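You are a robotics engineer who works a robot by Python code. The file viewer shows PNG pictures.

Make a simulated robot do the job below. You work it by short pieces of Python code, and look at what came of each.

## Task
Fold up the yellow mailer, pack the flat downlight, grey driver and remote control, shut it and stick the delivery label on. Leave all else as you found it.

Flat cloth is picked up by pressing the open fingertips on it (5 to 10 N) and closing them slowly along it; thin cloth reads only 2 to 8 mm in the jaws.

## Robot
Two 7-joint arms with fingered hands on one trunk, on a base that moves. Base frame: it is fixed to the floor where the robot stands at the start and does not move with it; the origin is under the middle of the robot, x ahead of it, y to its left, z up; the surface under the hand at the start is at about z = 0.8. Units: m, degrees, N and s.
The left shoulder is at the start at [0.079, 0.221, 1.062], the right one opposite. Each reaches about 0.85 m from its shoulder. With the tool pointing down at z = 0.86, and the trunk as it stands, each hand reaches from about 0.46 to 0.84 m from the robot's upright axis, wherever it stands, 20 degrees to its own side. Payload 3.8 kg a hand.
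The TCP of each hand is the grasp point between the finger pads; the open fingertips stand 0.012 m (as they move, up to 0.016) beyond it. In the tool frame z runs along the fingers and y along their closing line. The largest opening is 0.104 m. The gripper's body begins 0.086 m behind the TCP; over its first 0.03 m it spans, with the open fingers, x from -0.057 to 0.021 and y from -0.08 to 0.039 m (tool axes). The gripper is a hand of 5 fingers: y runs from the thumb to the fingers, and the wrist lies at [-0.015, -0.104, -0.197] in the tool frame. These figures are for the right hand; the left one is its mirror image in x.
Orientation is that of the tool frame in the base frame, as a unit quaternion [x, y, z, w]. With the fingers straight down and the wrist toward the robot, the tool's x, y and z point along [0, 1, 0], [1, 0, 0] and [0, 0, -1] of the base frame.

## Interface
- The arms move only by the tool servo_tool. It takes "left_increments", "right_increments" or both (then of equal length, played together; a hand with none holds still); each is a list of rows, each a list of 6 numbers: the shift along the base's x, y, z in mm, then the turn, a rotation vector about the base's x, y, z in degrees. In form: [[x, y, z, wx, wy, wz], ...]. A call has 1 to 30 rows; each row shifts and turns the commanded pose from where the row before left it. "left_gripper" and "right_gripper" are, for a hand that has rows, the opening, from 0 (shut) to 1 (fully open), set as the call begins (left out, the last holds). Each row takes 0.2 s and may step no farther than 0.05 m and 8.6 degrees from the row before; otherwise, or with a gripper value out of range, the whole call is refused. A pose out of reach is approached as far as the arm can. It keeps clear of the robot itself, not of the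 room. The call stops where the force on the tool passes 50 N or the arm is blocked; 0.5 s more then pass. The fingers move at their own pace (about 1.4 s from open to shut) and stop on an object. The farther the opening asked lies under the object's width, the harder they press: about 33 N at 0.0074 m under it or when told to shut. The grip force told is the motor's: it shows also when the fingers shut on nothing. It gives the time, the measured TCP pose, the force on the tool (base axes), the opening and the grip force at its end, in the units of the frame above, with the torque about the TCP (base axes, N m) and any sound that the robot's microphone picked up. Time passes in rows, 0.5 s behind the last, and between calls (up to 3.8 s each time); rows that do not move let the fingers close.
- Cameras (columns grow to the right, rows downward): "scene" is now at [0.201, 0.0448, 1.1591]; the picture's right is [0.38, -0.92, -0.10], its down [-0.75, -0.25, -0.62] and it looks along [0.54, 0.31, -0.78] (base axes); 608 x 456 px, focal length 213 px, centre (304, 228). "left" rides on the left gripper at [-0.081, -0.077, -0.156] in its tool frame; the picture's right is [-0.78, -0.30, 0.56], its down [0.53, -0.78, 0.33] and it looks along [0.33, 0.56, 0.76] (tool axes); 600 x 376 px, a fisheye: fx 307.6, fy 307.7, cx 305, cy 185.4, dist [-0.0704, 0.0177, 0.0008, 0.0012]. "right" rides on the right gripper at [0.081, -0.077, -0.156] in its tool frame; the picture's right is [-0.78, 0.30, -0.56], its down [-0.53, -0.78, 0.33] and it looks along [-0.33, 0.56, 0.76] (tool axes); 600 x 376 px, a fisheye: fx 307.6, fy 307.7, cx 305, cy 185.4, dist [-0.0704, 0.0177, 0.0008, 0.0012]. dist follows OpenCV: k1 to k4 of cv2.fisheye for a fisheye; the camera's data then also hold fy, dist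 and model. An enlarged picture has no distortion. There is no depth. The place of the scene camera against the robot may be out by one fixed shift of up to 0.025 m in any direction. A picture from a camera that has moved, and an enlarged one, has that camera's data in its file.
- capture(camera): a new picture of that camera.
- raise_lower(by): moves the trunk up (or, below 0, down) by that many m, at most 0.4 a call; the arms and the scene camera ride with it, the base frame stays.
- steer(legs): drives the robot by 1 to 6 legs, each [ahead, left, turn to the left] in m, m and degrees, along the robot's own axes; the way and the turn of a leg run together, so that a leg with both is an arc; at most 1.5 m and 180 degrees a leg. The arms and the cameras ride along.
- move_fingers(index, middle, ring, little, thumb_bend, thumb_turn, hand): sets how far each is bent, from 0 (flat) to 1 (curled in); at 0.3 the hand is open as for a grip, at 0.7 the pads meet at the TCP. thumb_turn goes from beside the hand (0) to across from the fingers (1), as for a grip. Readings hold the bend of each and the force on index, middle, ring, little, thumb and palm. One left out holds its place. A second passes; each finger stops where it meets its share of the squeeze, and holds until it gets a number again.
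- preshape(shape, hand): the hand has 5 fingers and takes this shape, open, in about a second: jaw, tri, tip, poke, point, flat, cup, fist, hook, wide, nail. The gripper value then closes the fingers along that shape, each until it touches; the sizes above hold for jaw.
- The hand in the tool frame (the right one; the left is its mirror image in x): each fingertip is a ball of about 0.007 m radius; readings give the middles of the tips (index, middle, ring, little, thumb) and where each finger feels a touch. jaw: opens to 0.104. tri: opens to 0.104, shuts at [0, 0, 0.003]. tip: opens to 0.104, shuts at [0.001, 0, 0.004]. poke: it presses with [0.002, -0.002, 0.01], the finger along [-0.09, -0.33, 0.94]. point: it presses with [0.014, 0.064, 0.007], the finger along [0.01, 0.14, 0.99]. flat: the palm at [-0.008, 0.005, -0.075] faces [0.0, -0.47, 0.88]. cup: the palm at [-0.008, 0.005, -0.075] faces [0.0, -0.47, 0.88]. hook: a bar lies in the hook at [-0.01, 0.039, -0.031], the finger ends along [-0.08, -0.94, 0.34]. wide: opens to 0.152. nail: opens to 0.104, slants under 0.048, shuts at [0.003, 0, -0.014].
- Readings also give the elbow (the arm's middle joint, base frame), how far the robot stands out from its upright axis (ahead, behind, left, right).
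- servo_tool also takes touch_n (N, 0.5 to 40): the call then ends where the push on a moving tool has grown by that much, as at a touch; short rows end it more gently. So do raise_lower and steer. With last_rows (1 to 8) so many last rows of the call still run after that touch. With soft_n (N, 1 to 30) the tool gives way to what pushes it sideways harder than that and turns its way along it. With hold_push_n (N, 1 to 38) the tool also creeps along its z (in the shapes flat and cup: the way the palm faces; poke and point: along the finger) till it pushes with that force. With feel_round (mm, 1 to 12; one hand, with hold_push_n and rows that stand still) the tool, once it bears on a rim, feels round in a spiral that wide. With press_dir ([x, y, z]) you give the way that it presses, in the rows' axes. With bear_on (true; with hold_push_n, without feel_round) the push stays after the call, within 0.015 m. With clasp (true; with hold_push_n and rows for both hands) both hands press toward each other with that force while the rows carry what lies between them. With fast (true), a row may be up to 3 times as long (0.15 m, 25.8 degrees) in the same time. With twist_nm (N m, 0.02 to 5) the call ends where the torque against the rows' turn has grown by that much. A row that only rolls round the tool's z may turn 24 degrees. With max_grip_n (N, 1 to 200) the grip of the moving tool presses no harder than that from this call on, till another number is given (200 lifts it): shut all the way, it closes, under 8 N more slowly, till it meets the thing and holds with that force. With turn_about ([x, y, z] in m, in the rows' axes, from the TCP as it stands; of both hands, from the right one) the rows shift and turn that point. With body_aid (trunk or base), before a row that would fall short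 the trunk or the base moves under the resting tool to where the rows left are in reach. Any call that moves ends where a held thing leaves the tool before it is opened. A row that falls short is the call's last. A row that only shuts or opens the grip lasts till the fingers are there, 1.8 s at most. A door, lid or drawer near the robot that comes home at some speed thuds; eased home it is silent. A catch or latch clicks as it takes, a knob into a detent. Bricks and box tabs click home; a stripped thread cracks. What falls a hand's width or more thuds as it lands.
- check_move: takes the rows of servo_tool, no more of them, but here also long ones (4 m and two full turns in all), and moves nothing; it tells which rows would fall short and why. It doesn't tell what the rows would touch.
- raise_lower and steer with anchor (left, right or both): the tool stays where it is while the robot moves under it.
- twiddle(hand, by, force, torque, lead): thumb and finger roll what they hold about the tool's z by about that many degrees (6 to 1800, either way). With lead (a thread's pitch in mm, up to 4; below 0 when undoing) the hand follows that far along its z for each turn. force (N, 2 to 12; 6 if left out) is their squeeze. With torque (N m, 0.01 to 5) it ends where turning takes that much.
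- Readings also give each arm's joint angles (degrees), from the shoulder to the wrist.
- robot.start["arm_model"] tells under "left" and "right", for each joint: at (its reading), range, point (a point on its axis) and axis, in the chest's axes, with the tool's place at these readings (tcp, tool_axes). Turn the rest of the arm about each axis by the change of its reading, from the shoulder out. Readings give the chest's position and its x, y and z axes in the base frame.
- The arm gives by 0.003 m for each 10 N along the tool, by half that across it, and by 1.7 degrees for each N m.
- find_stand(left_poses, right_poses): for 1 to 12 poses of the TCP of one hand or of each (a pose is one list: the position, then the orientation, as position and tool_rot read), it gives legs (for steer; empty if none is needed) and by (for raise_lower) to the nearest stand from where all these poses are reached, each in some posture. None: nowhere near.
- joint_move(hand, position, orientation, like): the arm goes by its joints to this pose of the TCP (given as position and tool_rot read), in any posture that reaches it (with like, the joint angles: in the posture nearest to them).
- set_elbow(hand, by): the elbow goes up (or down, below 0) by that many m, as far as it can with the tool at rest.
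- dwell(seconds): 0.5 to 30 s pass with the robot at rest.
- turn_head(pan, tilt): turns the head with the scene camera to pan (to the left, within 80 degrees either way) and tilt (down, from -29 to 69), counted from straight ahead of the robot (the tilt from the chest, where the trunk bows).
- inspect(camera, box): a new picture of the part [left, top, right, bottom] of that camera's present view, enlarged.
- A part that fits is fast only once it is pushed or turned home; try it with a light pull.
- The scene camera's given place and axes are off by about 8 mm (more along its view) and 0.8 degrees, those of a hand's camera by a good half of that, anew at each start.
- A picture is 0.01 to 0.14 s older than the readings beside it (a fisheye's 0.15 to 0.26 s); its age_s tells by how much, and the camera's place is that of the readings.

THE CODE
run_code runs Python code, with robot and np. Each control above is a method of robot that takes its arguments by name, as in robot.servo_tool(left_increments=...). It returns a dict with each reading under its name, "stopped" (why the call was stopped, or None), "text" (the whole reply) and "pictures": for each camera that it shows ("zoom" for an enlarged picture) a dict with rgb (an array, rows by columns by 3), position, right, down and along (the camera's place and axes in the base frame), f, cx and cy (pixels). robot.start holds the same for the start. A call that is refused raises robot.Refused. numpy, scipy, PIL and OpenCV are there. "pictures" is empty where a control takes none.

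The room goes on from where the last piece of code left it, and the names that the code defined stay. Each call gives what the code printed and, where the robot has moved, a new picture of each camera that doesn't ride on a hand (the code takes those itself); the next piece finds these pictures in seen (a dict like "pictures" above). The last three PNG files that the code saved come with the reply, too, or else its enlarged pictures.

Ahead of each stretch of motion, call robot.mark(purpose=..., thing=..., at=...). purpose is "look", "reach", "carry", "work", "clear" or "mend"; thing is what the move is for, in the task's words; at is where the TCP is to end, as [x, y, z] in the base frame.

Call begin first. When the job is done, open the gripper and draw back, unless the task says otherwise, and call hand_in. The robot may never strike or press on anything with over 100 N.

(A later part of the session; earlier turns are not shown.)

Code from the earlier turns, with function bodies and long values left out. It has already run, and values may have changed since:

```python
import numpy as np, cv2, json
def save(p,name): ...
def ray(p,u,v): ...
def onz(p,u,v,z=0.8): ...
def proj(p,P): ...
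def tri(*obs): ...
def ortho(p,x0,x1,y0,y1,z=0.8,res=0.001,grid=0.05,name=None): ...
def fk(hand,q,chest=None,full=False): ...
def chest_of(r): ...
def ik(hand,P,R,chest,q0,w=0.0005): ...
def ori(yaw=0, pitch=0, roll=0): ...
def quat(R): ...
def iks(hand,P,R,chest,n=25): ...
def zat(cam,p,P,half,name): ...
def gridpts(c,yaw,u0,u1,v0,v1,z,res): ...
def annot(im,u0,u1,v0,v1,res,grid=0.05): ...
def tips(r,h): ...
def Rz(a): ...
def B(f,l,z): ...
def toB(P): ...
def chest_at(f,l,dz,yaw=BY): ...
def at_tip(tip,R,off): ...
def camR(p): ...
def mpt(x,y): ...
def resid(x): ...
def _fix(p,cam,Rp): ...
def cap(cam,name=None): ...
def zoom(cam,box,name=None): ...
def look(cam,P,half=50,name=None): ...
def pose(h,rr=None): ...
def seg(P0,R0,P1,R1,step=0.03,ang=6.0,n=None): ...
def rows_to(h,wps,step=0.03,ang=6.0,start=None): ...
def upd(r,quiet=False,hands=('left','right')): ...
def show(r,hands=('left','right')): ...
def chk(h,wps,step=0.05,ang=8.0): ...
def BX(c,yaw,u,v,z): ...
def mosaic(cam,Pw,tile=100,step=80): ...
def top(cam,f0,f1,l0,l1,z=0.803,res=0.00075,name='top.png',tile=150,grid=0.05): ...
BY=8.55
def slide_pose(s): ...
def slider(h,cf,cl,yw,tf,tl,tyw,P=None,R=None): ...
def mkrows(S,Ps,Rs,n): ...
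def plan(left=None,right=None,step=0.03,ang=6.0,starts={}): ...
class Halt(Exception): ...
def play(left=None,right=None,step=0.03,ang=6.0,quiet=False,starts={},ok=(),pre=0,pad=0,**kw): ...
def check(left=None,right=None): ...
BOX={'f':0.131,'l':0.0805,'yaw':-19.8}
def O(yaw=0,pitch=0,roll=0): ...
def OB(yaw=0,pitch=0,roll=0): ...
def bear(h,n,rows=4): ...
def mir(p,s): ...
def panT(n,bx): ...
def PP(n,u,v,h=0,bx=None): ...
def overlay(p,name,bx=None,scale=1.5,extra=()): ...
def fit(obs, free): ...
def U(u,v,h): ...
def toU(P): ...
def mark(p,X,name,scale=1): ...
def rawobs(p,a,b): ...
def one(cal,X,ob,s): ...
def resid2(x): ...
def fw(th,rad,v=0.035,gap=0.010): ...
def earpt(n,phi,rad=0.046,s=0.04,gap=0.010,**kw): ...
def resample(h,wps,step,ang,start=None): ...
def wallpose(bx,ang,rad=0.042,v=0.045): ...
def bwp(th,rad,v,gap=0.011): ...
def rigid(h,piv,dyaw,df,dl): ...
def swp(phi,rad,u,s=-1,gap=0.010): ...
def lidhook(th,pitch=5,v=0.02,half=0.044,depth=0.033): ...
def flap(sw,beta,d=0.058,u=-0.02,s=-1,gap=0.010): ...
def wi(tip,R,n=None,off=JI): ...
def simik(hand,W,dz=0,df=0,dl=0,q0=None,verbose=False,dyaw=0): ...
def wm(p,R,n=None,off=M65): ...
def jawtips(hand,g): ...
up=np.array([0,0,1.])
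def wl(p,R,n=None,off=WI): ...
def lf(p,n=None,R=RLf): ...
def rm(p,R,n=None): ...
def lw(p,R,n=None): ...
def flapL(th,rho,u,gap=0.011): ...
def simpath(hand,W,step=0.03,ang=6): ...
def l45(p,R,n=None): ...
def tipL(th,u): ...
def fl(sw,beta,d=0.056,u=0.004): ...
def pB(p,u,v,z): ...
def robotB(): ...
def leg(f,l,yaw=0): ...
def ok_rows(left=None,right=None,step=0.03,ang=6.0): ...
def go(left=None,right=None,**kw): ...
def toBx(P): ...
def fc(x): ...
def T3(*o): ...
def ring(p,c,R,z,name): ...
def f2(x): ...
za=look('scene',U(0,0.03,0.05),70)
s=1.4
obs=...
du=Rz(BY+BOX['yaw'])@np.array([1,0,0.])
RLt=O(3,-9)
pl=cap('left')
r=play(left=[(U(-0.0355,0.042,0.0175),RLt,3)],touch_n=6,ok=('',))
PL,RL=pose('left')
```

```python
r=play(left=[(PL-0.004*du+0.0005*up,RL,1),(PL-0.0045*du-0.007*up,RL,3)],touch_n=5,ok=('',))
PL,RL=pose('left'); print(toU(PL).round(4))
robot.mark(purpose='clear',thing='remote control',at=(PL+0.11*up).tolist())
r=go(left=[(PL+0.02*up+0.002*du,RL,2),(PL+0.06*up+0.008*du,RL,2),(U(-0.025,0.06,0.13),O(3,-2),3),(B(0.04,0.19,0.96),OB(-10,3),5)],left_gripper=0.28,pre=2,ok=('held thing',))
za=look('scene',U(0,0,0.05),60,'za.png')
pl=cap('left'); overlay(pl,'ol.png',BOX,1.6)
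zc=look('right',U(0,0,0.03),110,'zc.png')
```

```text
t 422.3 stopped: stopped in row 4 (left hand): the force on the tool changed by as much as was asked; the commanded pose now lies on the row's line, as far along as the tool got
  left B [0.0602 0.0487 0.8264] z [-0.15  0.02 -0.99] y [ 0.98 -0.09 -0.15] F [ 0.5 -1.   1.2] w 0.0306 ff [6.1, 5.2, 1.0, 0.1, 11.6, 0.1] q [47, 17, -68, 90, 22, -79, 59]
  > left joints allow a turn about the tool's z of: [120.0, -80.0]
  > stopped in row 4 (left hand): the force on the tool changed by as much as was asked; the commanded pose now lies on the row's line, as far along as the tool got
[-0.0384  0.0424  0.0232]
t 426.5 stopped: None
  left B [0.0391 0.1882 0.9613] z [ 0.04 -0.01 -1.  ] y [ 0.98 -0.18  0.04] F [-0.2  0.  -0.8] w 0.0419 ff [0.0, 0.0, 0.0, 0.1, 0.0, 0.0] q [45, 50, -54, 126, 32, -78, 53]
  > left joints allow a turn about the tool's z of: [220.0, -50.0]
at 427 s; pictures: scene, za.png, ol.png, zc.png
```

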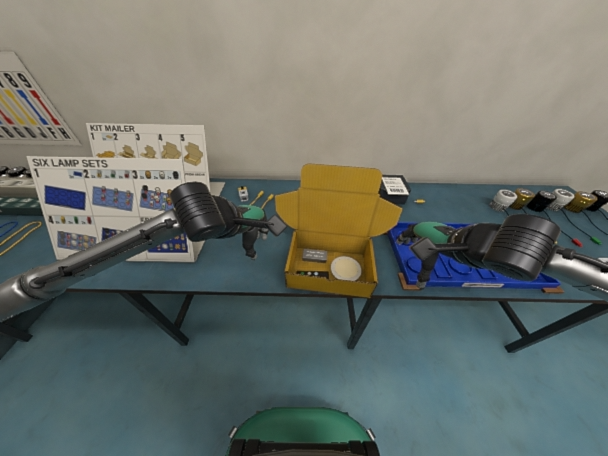

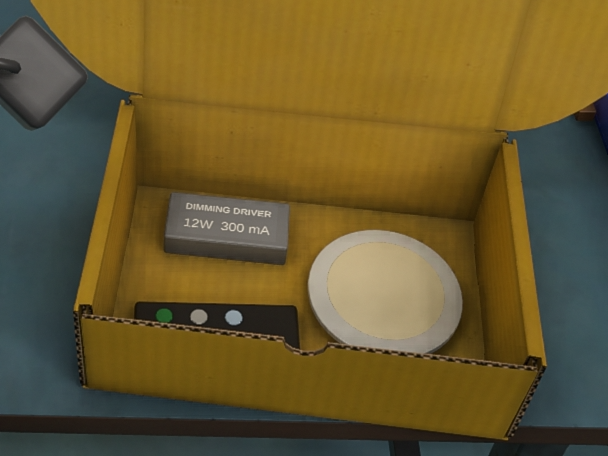

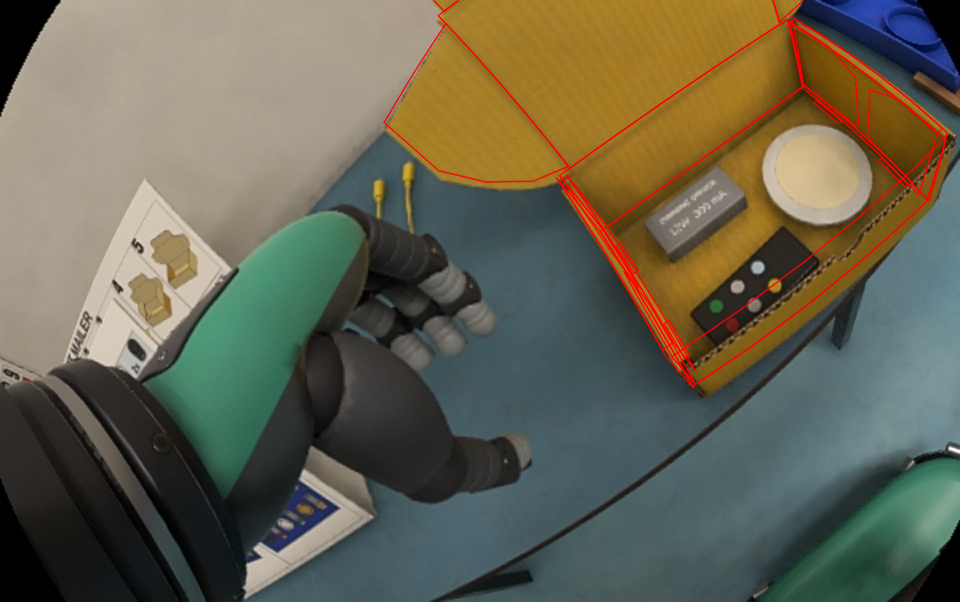

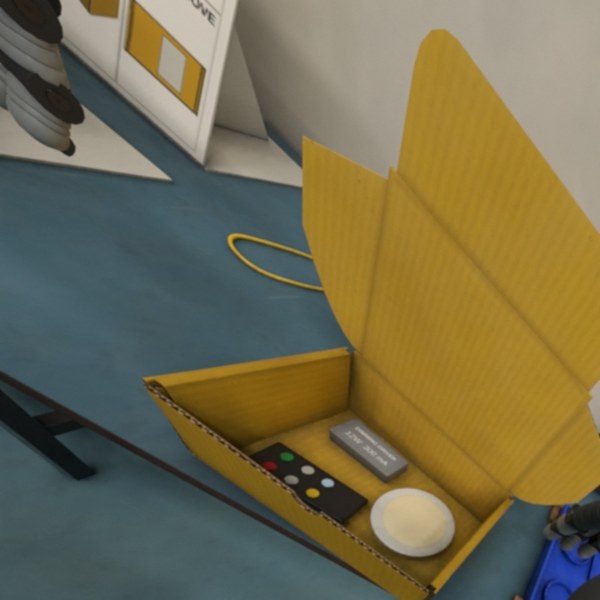

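```python
obs=[(za,'swL',-0.0755,0.1155,83,386),(za,'swL',-0.0755,0.192,75,307),(za,'swR',-0.0755,-0.1155,508,438),(za,'swR',0.0755,-0.192,515,141),(za,'swL',0.0755,0.192,122,100),(za,'fw',-0.149,0.011,283,338),(za,'fw',-0.149,-0.011,329,344),(za,'bw',0.148,0.104,142,98),(za,'swR',-0.0755,-0.192,545,366)]
fit(obs,['f','l','yaw','fw','bw']); BOX['f']+=0.001
print('remote',[toU(onz(pl,q[0]/1.6,q[1]/1.6,0.8135)).round(3) for q in ((782,227),(692,313),(819,262),(718,345))])
print('driver',[toU(onz(za,*q,0.8212)).round(3) for q in ((171,192),(290,203),(287,249),(165,237))],'disc',[toU(onz(za,*q,0.8202)).round(3) for q in ((308,283),(462,298),(376,230))])
NOW=dict(BOX); BOX.update(f=0.125,l=-0.055,yaw=0)
def lidframe(lam,uh=0.0785):
    a=np.radians(lam); Rb=Rz(BY+BOX['yaw'])
    return U(uh,0,0.072), Rb@np.array([np.cos(a),0,np.sin(a)]), Rb@np.array([-np.sin(a),0,np.cos(a)]), Rb@np.array([0,1.,0])
def shake(hand,lam,dh,p,n_,w_,s_,off=(0,0,0),uh=0.0785):
    H,n,rr,v=lidframe(lam,uh); w=v if hand=='right' else -v
    d=np.radians(dh); q=np.radians(p)
    z=np.cos(q)*(np.sin(d)*n+np.cos(d)*w)-np.sin(q)*rr; y=np.cos(d)*n-np.sin(d)*w; R=np.c_[np.cross(y,z),y,z]
    return H-0.104*w+n_*n+w_*w+s_*rr-R@np.array(off),R
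def pinchflap(hand,d,dh,ln=0.036,s_=0.095,lam=-4,p=30):
    a=np.radians(d); return shake(hand,lam,dh,p,-ln*np.sin(a),-ln*np.cos(a),s_,(0,0,0.003))
TH44=np.array([0,-0.029,0.003])
def thumbflap(hand,d,lam,s_=0.105,dh=-20,p=30,ln=0.045,gap=0.0085,uh=0.0785):
    a=np.radians(d); return shake(hand,lam,dh,p,-ln*np.sin(a)+gap*np.cos(a),-ln*np.cos(a)-gap*np.sin(a),s_,TH44,uh)
def tuckpose(t,pitch,rho=0.052,lam=-4,v=-0.02,uh=0.0785):
    H,n,rr,vv=lidframe(lam,uh); a=np.radians(t); R=O(0,pitch)
    return H+0.1447*rr+rho*(np.cos(a)*rr-np.sin(a)*n)+v*vv-R@np.array([0,0,0.003]),R
seq={}
for h in ('left','right'):
    seq[h]=[pinchflap(h,0,0,0.09),pinchflap(h,0,0),pinchflap(h,30,42),pinchflap(h,72,58),pinchflap(h,36,30,0.085),thumbflap(h,36,-4,gap=0.02),thumbflap(h,95,-4),thumbflap(h,95,25),thumbflap(h,95,56,0.10)]
A_R=[(U(0.05,-0.08,0.28),O(0,12)),tuckpose(0,10),tuckpose(30,48),tuckpose(70,70),tuckpose(110,72),(U(-0.03,-0.12,0.2),O(20,50))]
A_L=[(U(-0.02,0.113,0.12),O(-60,0)),(U(-0.02,0.113,0.05),O(-90,0)),(U(-0.0,0.15,0.15),O(-70,20))]
for df,dl,dz in ((0.06,-0.125,0),(0.06,-0.125,-0.05)):
    print(df,dl,dz); simik('right',A_R+seq['right'],dz,df,dl,verbose=True); simik('left',A_L+seq['left'],dz,df,dl,verbose=True)
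BOX.update(NOW)
```

```text
{'f': 0.0802, 'l': 0.0028, 'yaw': -6.9, 'fw': 88.5, 'bw': 85.4} res mm [0.9 1.7 1.1 2.1 1.5 0.3 1.1 1.3 1.1]
remote [array([-0.011,  0.001,  0.01 ]), array([-0.021,  0.091,  0.01 ]), array([-0.049, -0.003,  0.01 ]), array([-0.051,  0.088,  0.01 ])]
driver [array([0.055, 0.084, 0.018]), array([0.056, 0.01 , 0.018]), array([0.02 , 0.01 , 0.018]), array([0.019, 0.083, 0.018])] disc [array([-0.002, -0.004,  0.017]), array([ 0.   , -0.093,  0.017]), array([ 0.043, -0.043,  0.017])]
0.06 -0.125 0
[[  57   31  -48  116   24  -95   53    0    0]
 [  63   19  -52   99   21  -92   52    0    0]
 [  51   31  -69  118  -26  -78   76    0    0]
 [  46   33  -83  112  -61  -80   96    0    0]
 [  44   31  -86  106  -67  -81  103    0    0]
 [  49   73  -86  136  -47  -49  109    0    0]
 [  74   64  -93   85  -24   26  170    0    0]
 [  81   59 -102   89  -22   17  172    0    0]
 [  81   60 -106  119    1  -51  166    0    0]
 [  77   49 -103  121    3  -79  172    0    0]
 [  81   74 -107  121   -2  -29  159    0    0]
 [  85   44 -108   60   -7   50  155    0    0]
 [  87   49 -109   76   -9   39  157    0    0]
 [  63   62  -86   96   -1   25  114    0    0]
 [  30   58  -61   94   12   36   60    0    0]]
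[[ 43  48 -49 109  70 -63 -16   0   0]
 [ 43  39 -50  89  84 -70 -60   0   0]
 [ 31  52 -32 101  99 -56 -52   0   0]
 [ 33  51 -33  85 106 -42  17   0   0]
 [ 35  48 -38  90  97 -37  27   0   0]
 [  4  11 -10 119   3 -55  80   0   0]
 [  0  -2 -17 121 -29 -61  95   0   0]
 [ -1  28  -3 121  32 -49  70   0   0]
 [ 43  14   1  60  74 -84  -1   0   0]
 [ 33  12   0  76  72 -83   7   0   0]
 [ 14   8   7  96  77 -73 -20   0   0]
 [  3  -2  14  94  91 -73 -67   0   0]]
0.06 -0.125 -0.05
[[  64   30  -46  115   29  -99   52    0    0]
 [  69   18  -51   98   26  -96   52    0    0]
 [  57   31  -67  121  -18  -82   72    0    0]
 [  52   34  -82  118  -54  -81   91    0    0]
 [  50   33  -86  113  -61  -82   97    0    0]
 [  55   76  -83  142  -36  -48  102    0    0]
 [  94   65 -111   89  -18   25  172    0    0]
 [  99   60 -118   94  -14   17  172    0    0]
 [ 104   60 -122  123    9  -51  169    0    0]
 [  90   50 -107  126   12  -81  172    0    0]
 [  94   77 -112  125   13  -30  149    0    0]
 [  97   45 -119   65    0   49  156    0    0]
 [ 101   49 -121   81   -1   38  157    0    0]
 [  79   65 -100  101    5   23  115    0    0]
 [  47   66  -77  102   28   33   53    0    0]]
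[[ 46  48 -45 111  72 -69 -13   0   0]
 [ 45  40 -47  94  85 -75 -55   0   0]
 [ 33  52 -28 104  98 -61 -46   0   0]
 [ 34  52 -28  90 100 -47  26   0   0]
 [ 36  49 -32  94  92 -43  35   0   0]
 [ 11  22 -15 123   6 -63  91   0   0]
 [ 10  11 -24 125 -22 -75 104   0   0]
 [  4  33  -3 125  33 -55  77   0   0]
 [ 45  16  -1  66  76 -86   7   0   0]
 [ 36  14  -2  81  74 -84  14   0   0]
 [ 16  11   5 101  77 -74 -12   0   0]
 [  3   1  13 102  90 -71 -58   0   0]]
at 427 s; pictures: none, as the robot has not moved
```

```python
robot.mark(purpose='reach',thing='yellow mailer: its left wall',at=U(-0.02,0.112,0.048).tolist())
r=upd(robot.steer(legs=[leg(-0.36,-0.05,0)])); print(robotB())
WL=[(U(-0.025,0.105,0.14),O(-45,0)),(U(-0.022,0.112,0.115),O(-88,0)),(U(-0.022,0.112,0.048),O(-90,0),3)]
r=go(left=WL,left_gripper=0.27,ang=8,pad=1)
pl=cap('left'); overlay(pl,'ol.png',BOX,1.6)
za=look('scene',U(0,0,0.1),85); overlay(za,'os.png',BOX,1.4)
```

```text
t 428.0 stopped: None
  left B [0.0931 0.0702 0.9606] z [ 0.04 -0.01 -1.  ] y [ 0.98 -0.17  0.05] F [ 0.2  0.4 -0.7] w 0.0419 ff [0.0, 0.1, 0.1, 0.0, 0.0, 0.0] q [45, 50, -54, 126, 32, -79, 53]
  right B [ 0.058  -0.2768  0.9612] z [ 0.08  0.   -1.  ] y [1.   0.05 0.08] F [0.5 0.4 0.3] w 0.0948 ff [0.0, 0.0, 0.0, 0.0, 0.0, 0.1] q [18, 74, -30, 136, 35, -66, 57]
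(np.float64(-0.35847609586544027), np.float64(-0.04744439177640131), 0.4499999999999993)
t 431.3 stopped: None
  left B [0.0743 0.1124 0.8517] z [ 0.  0. -1.] y [-0.12 -0.99 -0.  ] F [-0.6  0.3 -0.3] w 0.0401 ff [0.0, 0.0, 0.1, 0.1, 0.1, 0.0] q [45, 50, -57, 92, 95, -69, -70]
  > left joints allow a turn about the tool's z of: [130.0, -160.0]
at 431 s; pictures: scene, ol.png, os.png
```

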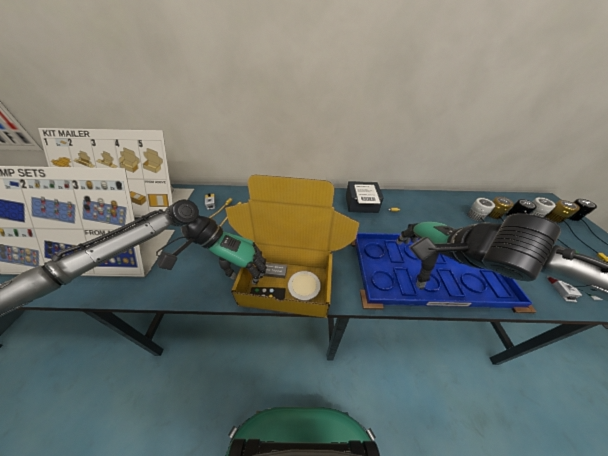

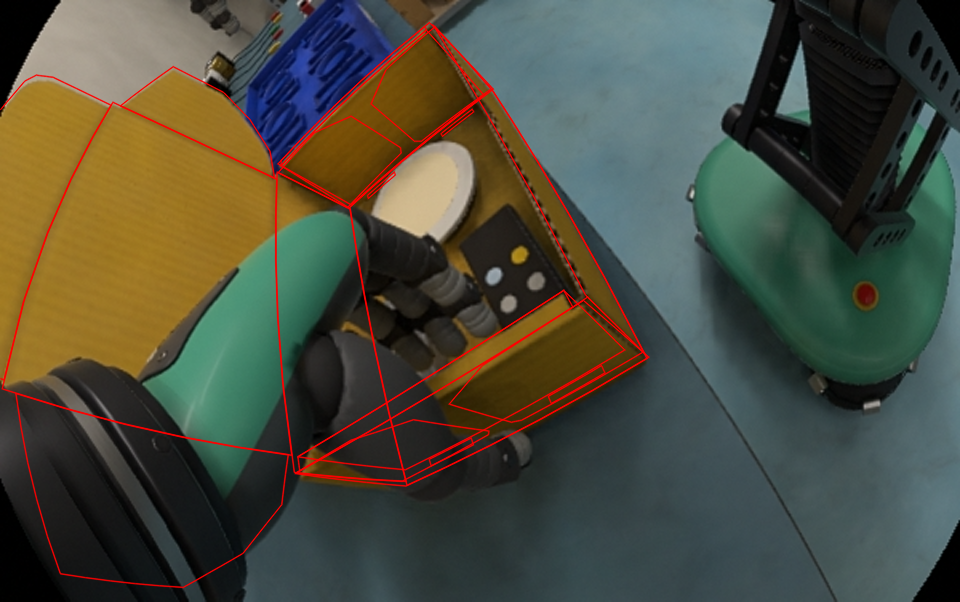

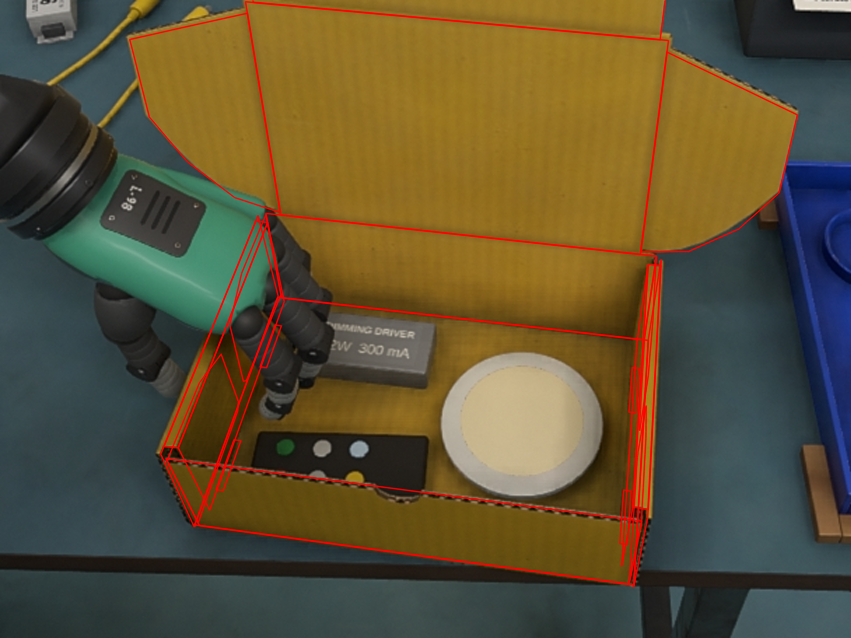

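```python
robot.mark(purpose='carry',thing='yellow mailer: slide it well onto the bench',at=B(0.103,0.062,0.851).tolist())
r=upd(robot.servo_tool(left_increments=[[0.]*6]*3,left_gripper=0.0,max_grip_n=30),hands=('left',))
PL2,RL2=rigid('left',U(0,0,0),-BOX['yaw'],0.125-BOX['f'],-0.05-BOX['l'])
PL2,RL2=PL2+0.0005*up,Rz(3)@RL2
r=go(left=[(PL2,RL2,8)],pad=1)
BOX.update(f=0.125,l=-0.05,yaw=0)
r=upd(robot.servo_tool(left_increments=[[0.]*6]*3,hold_push_n=12,bear_on=True),hands=('left',))
za=look('scene',U(0,0,0.13),90); overlay(za,'os.png',BOX,1.6)
pr=cap('right'); overlay(pr,'or.png',BOX,1.6)
```

```text
t 434.1 stopped: None
  left B [0.0742 0.1125 0.8516] z [ 0.  0. -1.] y [-0.12 -0.99 -0.  ] F [ 0.4  0.1 -0.3] w 0.0033 ff [15.6, 7.0, 2.7, 0.0, 25.1, 0.0] q [45, 50, -57, 92, 96, -69, -70]
  > left joints allow a turn about the tool's z of: [130.0, -180.0]
t 436.1 stopped: None
  left B [0.1047 0.0587 0.8531] z [ 0.    0.01 -1.  ] y [ 0.05 -1.   -0.01] F [-1.1  0.6 -1.3] w 0.003 ff [16.0, 7.0, 3.0, 0.4, 26.9, 0.0] q [48, 42, -58, 89, 88, -65, -56]
  > left joints allow a turn about the tool's z of: [130.0, -150.0]
t 436.9 stopped: None
  left B [0.1059 0.0581 0.85  ] z [ 0.01  0.   -1.  ] y [ 0.06 -1.   -0.  ] F [-3.   2.8 13. ] w 0.0033 ff [16.9, 7.4, 2.9, 0.3, 31.1, 0.0] q [48, 41, -58, 88, 88, -64, -57]
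  > left joints allow a turn about the tool's z of: [130.0, -150.0]
at 437 s; pictures: scene, os.png, or.png
```

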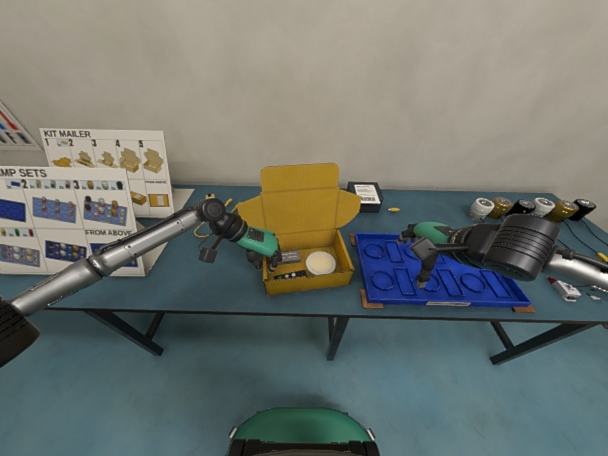

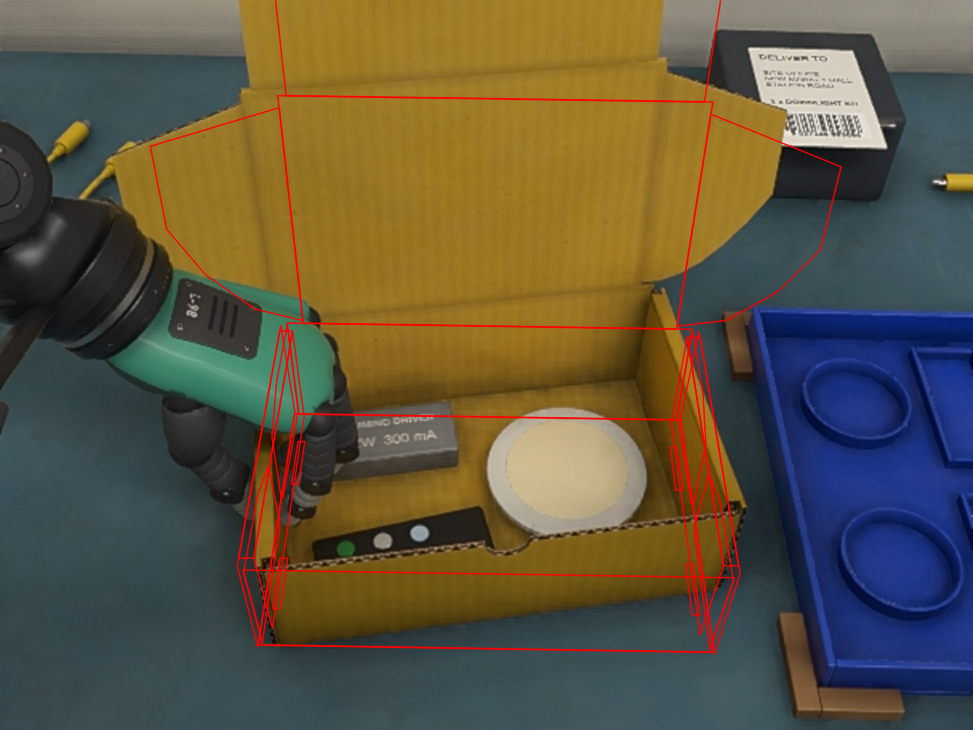

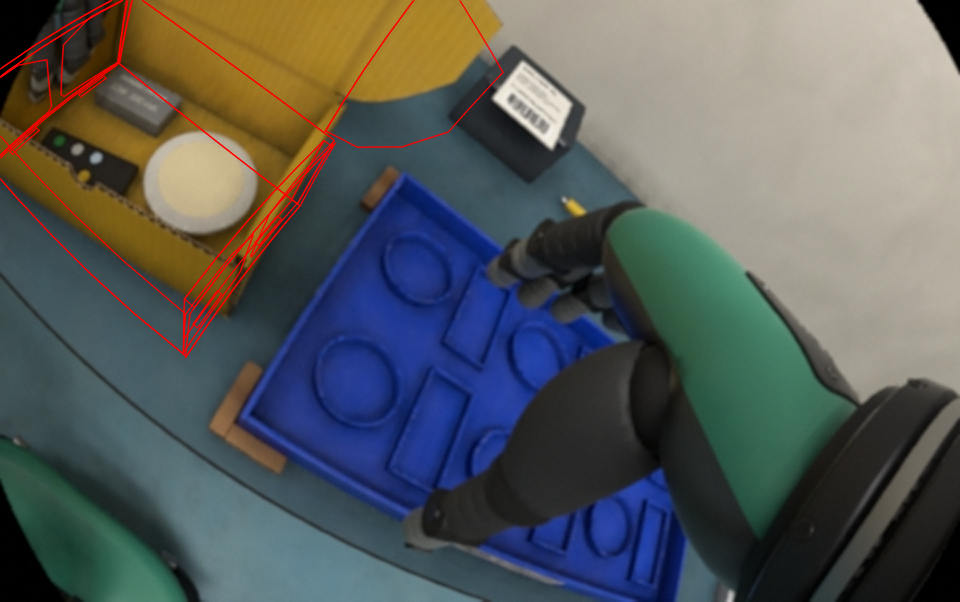

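```python
s=1.6
obs=[(za,'swL',-0.0755,0.1155,276/s,644/s),(za,'swR',-0.0755,-0.1155,723/s,587/s),(za,'swR',0.0755,-0.192,664/s,290/s),(za,'swR',-0.0755,-0.192,745/s,505/s),(za,'fw',-0.149,0.011,485/s,545/s),(za,'fw',-0.149,-0.011,530/s,540/s),(za,'dfR',0.263,-0.17,787/s,111/s),(za,'dfL',0.263,0.17,111/s,157/s),(za,'lid',0.2927,-0.104,665/s,61/s),(za,'lid',0.2927,0.104,241/s,91/s),(za,'bw',0.148,-0.104,643/s,285/s),
(pr,'swR',-0.0755,-0.1155,228/s,315/s),(pr,'swR',0.0755,-0.192,345/s,108/s),(pr,'dfR',0.212,-0.17,503/s,24/s)]
fit(obs,['f','l','yaw','fw','bw','lid','dfR'])
print(toU(PP('lid',0.148,0)).round(4),toU(PP('lid',0.2927,0)).round(4),toU(PP('tuck',0.361,0)).round(4))
def mirror_q(q): return np.array(q)
seq={h:[pinchflap(h,0,0,0.09),pinchflap(h,0,0),pinchflap(h,30,42),pinchflap(h,72,58),pinchflap(h,36,30,0.085),thumbflap(h,36,-4,gap=0.02),thumbflap(h,95,-4),thumbflap(h,95,25),thumbflap(h,95,56,0.10)] for h in ('left','right')}
simik('right',seq['right'],q0=[33,51,-33,85,106,-42,17],verbose=True); simik('left',seq['left'],q0=[33,51,-33,85,106,-42,17],verbose=True)
print([toB(w[0]+w[1]@np.array([0.015,-0.104,-0.197])).round(2) for w in seq['left']])
```

```text
{'f': 0.146, 'l': -0.0486, 'yaw': 8.3, 'fw': 84.5, 'bw': 79.7, 'lid': 11.5, 'dfR': -19.9} res mm [ 3.9  2.2  4.2  1.2  0.6  1.2 16.9  4.3  6.8  5.6  5.8  3.4  2.2 42.2]
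[0.0877 0.     0.0723] [0.0848 0.     0.217 ] [0.0822 0.     0.2852]
[[  49   37  -36   59  108  -57    3    0    0]
 [  47   36  -39   67  104  -51   10    0    0]
 [  14   10   -8  107   17  -53   67    0    0]
 [   7   -4  -11  113  -15  -56   82    0    0]
 [  12   15    2  106   43  -58   44    0    0]
 [  72    9   14   11   55  -84  -25    5    2]
 [  76    7    5    2   64  -85  -28   14    5]
 [  68   10   -4    2   90  -90  -62   43   14]
 [  56   10   -5    2  111  -97 -103   44   14]]
[[ 29  57 -34  92 100 -32  28   0   0]
 [ 33  52 -39  94  87 -30  41   0   0]
 [  6  17 -16 118  -7 -58  98   0   0]
 [  6   5 -24 118 -35 -70 111   0   0]
 [  0  38 -11 124  16 -47  96   0   0]
 [ 37  18   0  68  75 -77   6   0   0]
 [ 30  15  -2  81  72 -75  13   0   0]
 [ 10  11   3 100  76 -62 -15   0   0]
 [ -1  -1  11  98  91 -62 -67   0   0]]
[array([0.08, 0.32, 1.06]), array([0.09, 0.27, 1.06]), array([-0.01,  0.13,  1.07]), array([-0.02,  0.05,  1.07]), array([-0.03,  0.21,  1.07]), array([0.17, 0.31, 1.07]), array([0.14, 0.26, 1.07]), array([0.05, 0.24, 1.03]), array([-0.  ,  0.24,  0.93])]
at 437 s; pictures: none, as the robot has not moved
```

```python
BOX.update(dfR=8,lid=0,bw=85)
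fit(obs[:-1],['f','l','yaw','fw','bw','lid','dfR'])
PL2,RL2=rigid('left',U(0,0,0),-BOX['yaw'],0.122-BOX['f'],-0.048-BOX['l'])
PL,RL=pose('left'); print(toB(PL),toB(PL2))
robot.mark(purpose='mend',thing='yellow mailer: turn it back square',at=PL2.tolist())
r=go(left=[(PL+0.004*up,RL,1),(PL2+0.004*up,Rz(-1.0)@RL2,5)],pad=1)
BOX.update(f=0.122,l=-0.048,yaw=0)
r=upd(robot.servo_tool(left_increments=[[0.]*6]*4,hold_push_n=12,bear_on=True),hands=('left',))
za=look('scene',U(0,0,0.13),90); overlay(za,'os.png',BOX,1.6)
pr=cap('right'); overlay(pr,'or.png',BOX,1.6)
```

```text
{'f': 0.1433, 'l': -0.0479, 'yaw': 9.1, 'fw': 86.4, 'bw': 86.2, 'lid': -2.4, 'dfR': 7.8} res mm [1.5 1.9 3.1 0.4 0.6 1.2 0.5 1.9 0.5 1.4 1.1 4.3 2.9]
[0.1059 0.0581 0.85  ] [0.1018 0.0625 0.85  ]
t 438.7 stopped: None
  left B [0.1021 0.0629 0.8505] z [ 0.01  0.   -1.  ] y [-0.12 -0.99 -0.  ] F [ 1.4 -0.2  4.5] w 0.0031 ff [21.5, 6.4, 0.7, 0.0, 27.5, 0.0] q [49, 40, -58, 84, 91, -70, -68]
  > left joints allow a turn about the tool's z of: [120.0, -160.0]
t 439.6 stopped: None
  left B [0.1022 0.0627 0.8501] z [ 0.01 -0.   -1.  ] y [-0.11 -0.99  0.  ] F [ 0.4 -0.2 12.6] w 0.0031 ff [22.1, 6.7, 0.8, 0.1, 29.6, 0.1] q [49, 39, -58, 84, 91, -70, -68]
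  > left joints allow a turn about the tool's z of: [120.0, -160.0]
at 440 s; pictures: scene, os.png, or.png
```

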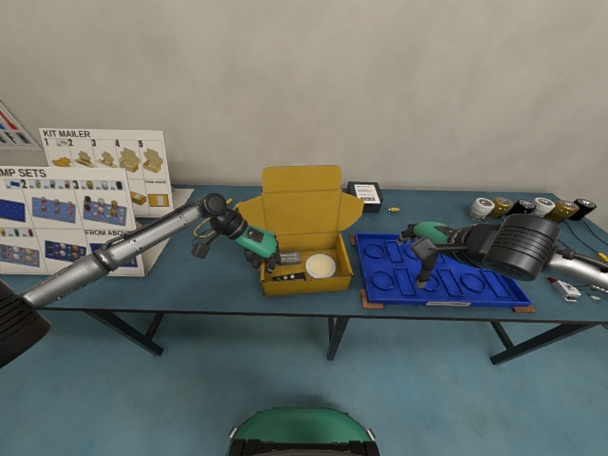

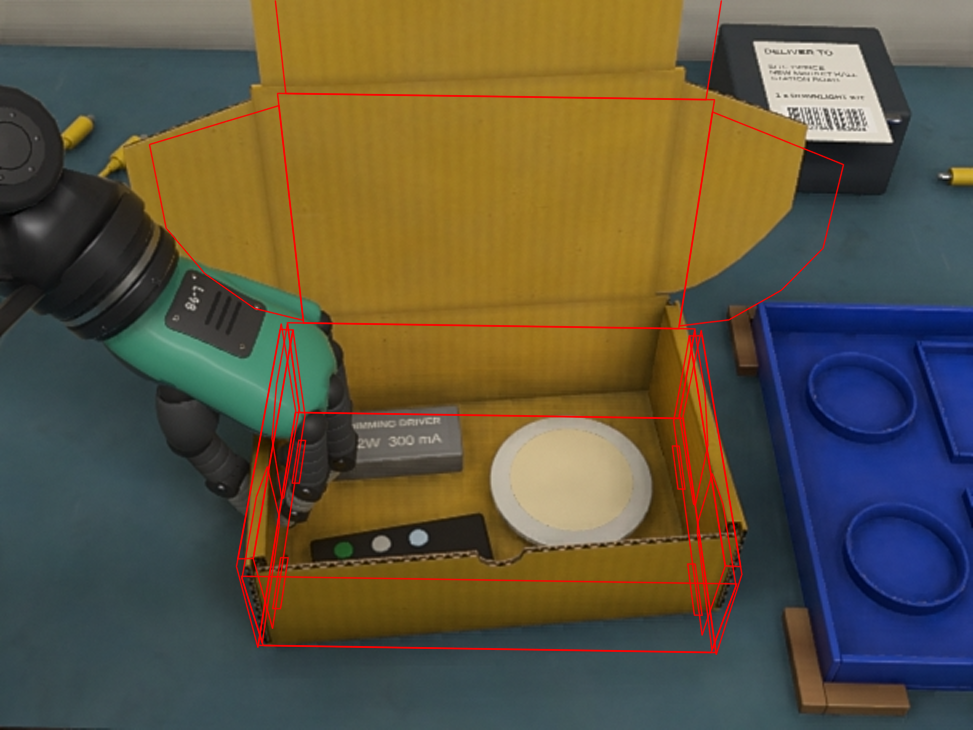

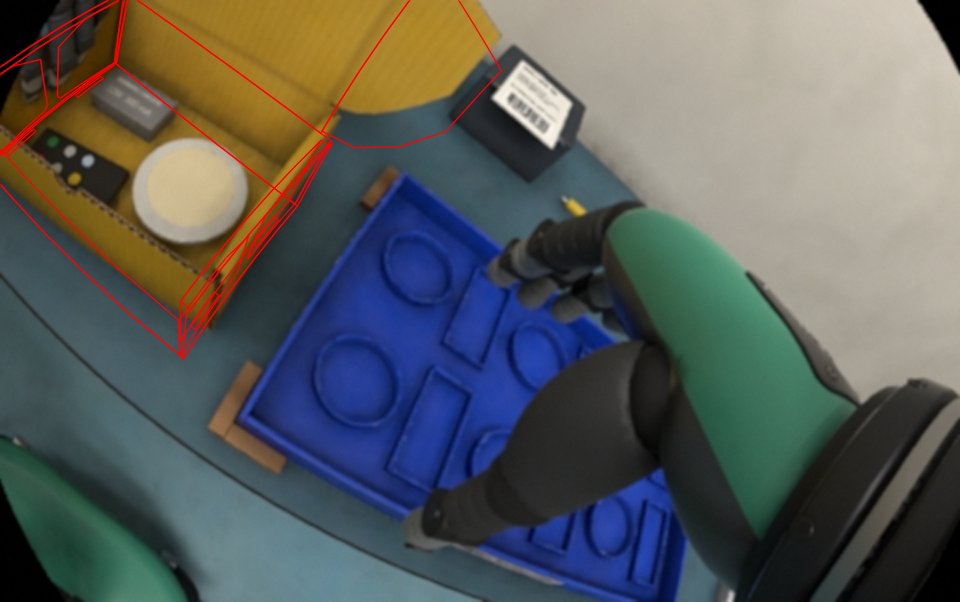

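```python
obs=[(za,'swL',-0.0755,0.1155,266/s,643/s),(za,'swR',-0.0755,-0.1155,722/s,609/s),(za,'swR',0.0755,-0.192,678/s,302/s),(za,'swR',-0.0755,-0.192,747/s,525/s),(za,'fw',-0.149,0.011,477/s,553/s),(za,'fw',-0.149,-0.011,524/s,550/s),(za,'dfR',0.263,-0.17,806/s,127/s),(za,'dfL',0.263,0.17,123/s,147/s),(za,'lid',0.2927,-0.104,683/s,70/s),(za,'lid',0.2927,0.104,252/s,88/s),(za,'bw',0.148,-0.104,657/s,296/s),
(pr,'swR',-0.0755,-0.1155,210/s,329/s),(pr,'swR',0.0755,-0.192,338/s,116/s)]
fit(obs,['f','l','yaw','fw','bw','lid','dfR'])
du=Rz(BY+BOX['yaw'])@np.array([1,0,0.]); dv=Rz(BY+BOX['yaw'])@np.array([0,1,0.])
print(toU(PP('lid',0.148,0)).round(4),toU(PP('lid',0.2927,0)).round(4),toU(PP('tuck',0.361,0)).round(4))
seq={h:[pinchflap(h,0,0,0.09),pinchflap(h,0,0),pinchflap(h,30,42),pinchflap(h,72,58),pinchflap(h,36,30,0.085),thumbflap(h,36,-4,gap=0.02,dh=-10),thumbflap(h,95,-4),thumbflap(h,95,12),thumbflap(h,95,25),thumbflap(h,95,40),thumbflap(h,95,56,0.10)] for h in ('left','right')}
simik('right',seq['right'],q0=[33,51,-33,85,106,-42,17],verbose=True); simik('left',seq['left'],q0=[33,51,-33,85,106,-42,17],verbose=True)
WA=[(U(0.02,-0.15,0.25),O(0,10)),(U(0.08,-0.05,0.325),O(0,12)),(U(0.091,-0.02,0.315),O(0,10)),tuckpose(0,8),tuckpose(15,30),tuckpose(35,52),tuckpose(70,68),tuckpose(112,72)]
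check(right=WA)
```

```text
{'f': 0.1349, 'l': -0.0462, 'yaw': 5.8, 'fw': 87.2, 'bw': 85.7, 'lid': -2.0, 'dfR': 9.2} res mm [1.9 1.6 2.9 1.5 0.3 0.3 1.  1.1 0.5 0.8 1.4 2.9 0.3]
[0.08   0.     0.0733] [ 0.0957 -0.      0.2171] [0.1019 0.     0.2852]
[[ 43  42 -35  70 107 -52   8   0   0]
 [ 42  40 -38  76 102 -47  16   0   0]
 [ 10  10  -8 112  13 -54  71   0   0]
 [  4  -4 -13 117 -20 -57  86   0   0]
 [  7  18   1 112  40 -55  51   0   0]
 [ 46  12   3  56  69 -81  -1   0   0]
 [ 43   9   0  61  71 -87  -1   0   0]
 [ 31   8   4  77  74 -82 -12   0   0]
 [ 23   6   7  84  77 -79 -25   0   0]
 [ 15   3  11  88  83 -78 -45   0   0]
 [ 12   0  15  84  90 -79 -68   0   0]]
[[ 29  56 -33  91 103 -35  24   0   0]
 [ 33  52 -38  94  91 -32  36   0   0]
 [  4  14 -13 120  -4 -57  91   0   0]
 [  2   2 -21 120 -34 -66 105   0   0]
 [ -2  35  -7 124  22 -47  87   0   0]
 [ 30  21  -2  79  74 -69  15   0   0]
 [ 30  19  -5  81  77 -74  13   0   0]
 [ 18  18  -1  94  78 -67  -1   0   0]
 [ 10  15   1 100  81 -61 -16   0   0]
 [  2  11   5 102  87 -58 -39   0   0]
 [ -2   4   9  98  96 -61 -68   0   0]]
every row is in reach
at 440 s; pictures: scene
```

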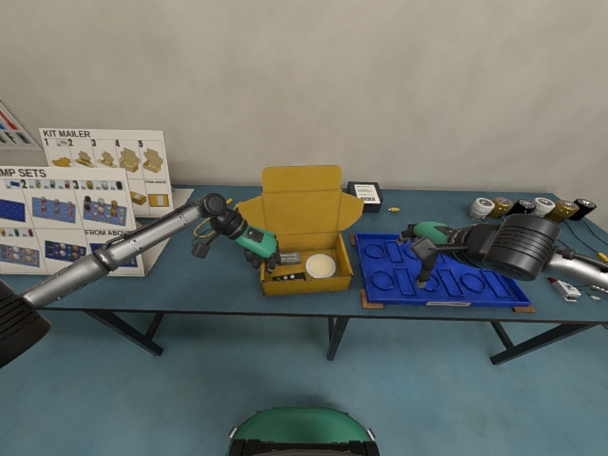

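```python
P0,R0=tuckpose(0,8,lam=-6,uh=0.081)
WA=[(U(-0.01,-0.17,0.235),O(0,10)),(U(0.045,-0.08,0.315),O(0,12)),(U(0.098,-0.02,0.315),O(0,9)),(P0,R0,2)]
robot.mark(purpose='reach',thing='yellow mailer: the tuck flap of its lid',at=P0.tolist())
r=go(right=WA,right_gripper=0.35,step=0.04)
r=upd(robot.servo_tool(right_increments=[[0.]*6]*2,right_gripper=0.0,max_grip_n=25),hands=('right',))
print(toU(tips(r,'right')).round(3))
pr=cap('right'); overlay(pr,'or.png',BOX,1.6)
```

```text
t 443.0 stopped: None
  right B [ 0.2379 -0.0565  1.0715] z [ 0.14  0.02 -0.99] y [0.99 0.1  0.14] F [0.6 0.4 0.7] w 0.0362 ff [0.0, 0.0, 0.1, 0.1, 0.1, 0.0] q [64, 15, -51, 90, 25, -87, 44]
  > right joints allow a turn about the tool's z of: [90.0, -110.0]
t 445.1 stopped: None
  right B [ 0.2378 -0.0565  1.071 ] z [ 0.13  0.01 -0.99] y [0.99 0.11 0.13] F [-0.1 -1.1  0.1] w 0.0001 ff [11.5, 6.0, 3.6, 2.7, 24.3, 0.0] q [64, 15, -51, 90, 25, -87, 44]
  > right joints allow a turn about the tool's z of: [90.0, -110.0]
[[ 0.106 -0.013  0.265]
 [ 0.106 -0.032  0.264]
 [ 0.106 -0.048  0.268]
 [ 0.106 -0.064  0.28 ]
 [ 0.094 -0.02   0.264]]
at 445 s; pictures: scene, or.png
```

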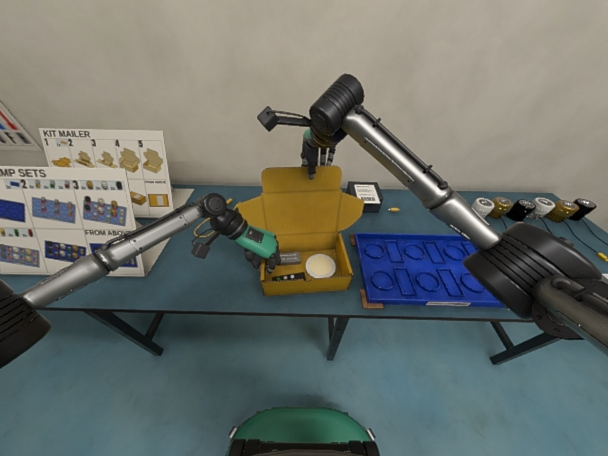

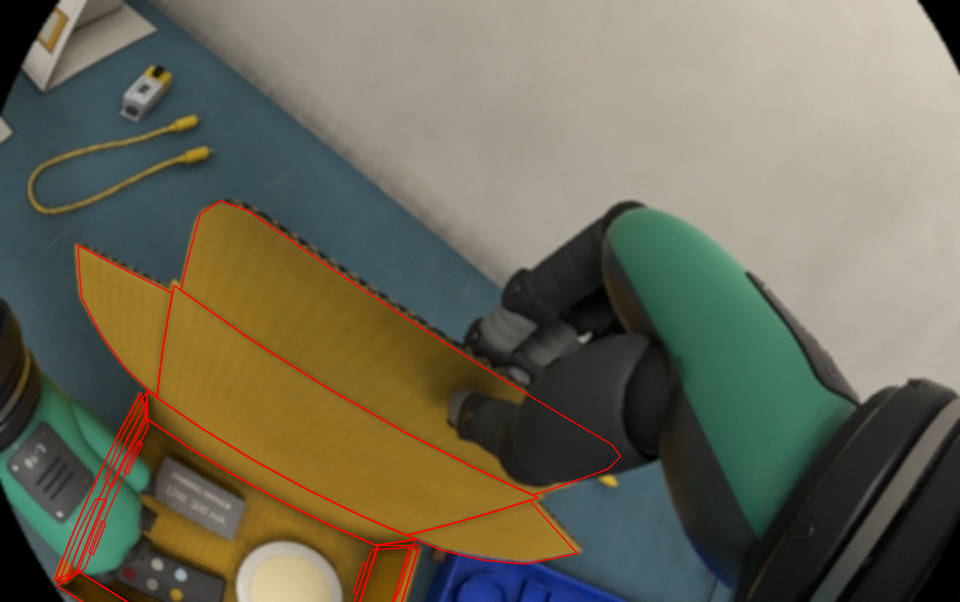

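```python
kw=dict(rho=0.048,lam=-4,uh=0.081)
W=[tuckpose(10,24,**kw),tuckpose(22,40,**kw),tuckpose(40,54,**kw),tuckpose(62,64,**kw)]
robot.mark(purpose='work',thing='yellow mailer: crease the tuck flap',at=tuckpose(115,72,**kw)[0].tolist())
r=go(right=W,ang=7,ok=('held thing',),pad=1); show(r,('left',))
print(toU(tips(r,'right')).round(3))
b=dict(BOX); b.update(lid=0,tuck=62)
pr=cap('right'); overlay(pr,'or.png',b,1.6)
pl=cap('left'); overlay(pl,'ol.png',b,1.6)
```

```text
t 447.8 stopped: None
  right B [ 0.1846 -0.0617  1.0519] z [ 0.9   0.1  -0.43] y [0.43 0.05 0.9 ] F [-0.2 -0.8  5.2] w 0.0001 ff [10.9, 9.0, 4.4, 2.3, 22.9, 0.0] q [38, 31, -68, 112, -56, -63, 89]
  > right joints allow a turn about the tool's z of: [100.0, -130.0]
t 447.8 stopped: None
  left B [0.103  0.0626 0.85  ] z [ 0.01  0.   -1.  ] y [-0.12 -0.99 -0.  ] F [-0.7  1.5 11.9] w 0.0038 ff [20.6, 5.4, 1.9, 0.0, 29.4, 0.1] q [49, 39, -58, 84, 91, -70, -68]
  > right joints allow a turn about the tool's z of: [100.0, -130.0]
[[ 0.052 -0.018  0.251]
 [ 0.053 -0.033  0.251]
 [ 0.05  -0.048  0.253]
 [ 0.04  -0.065  0.259]
 [ 0.046 -0.021  0.24 ]]
at 448 s; pictures: scene, or.png, ol.png
```

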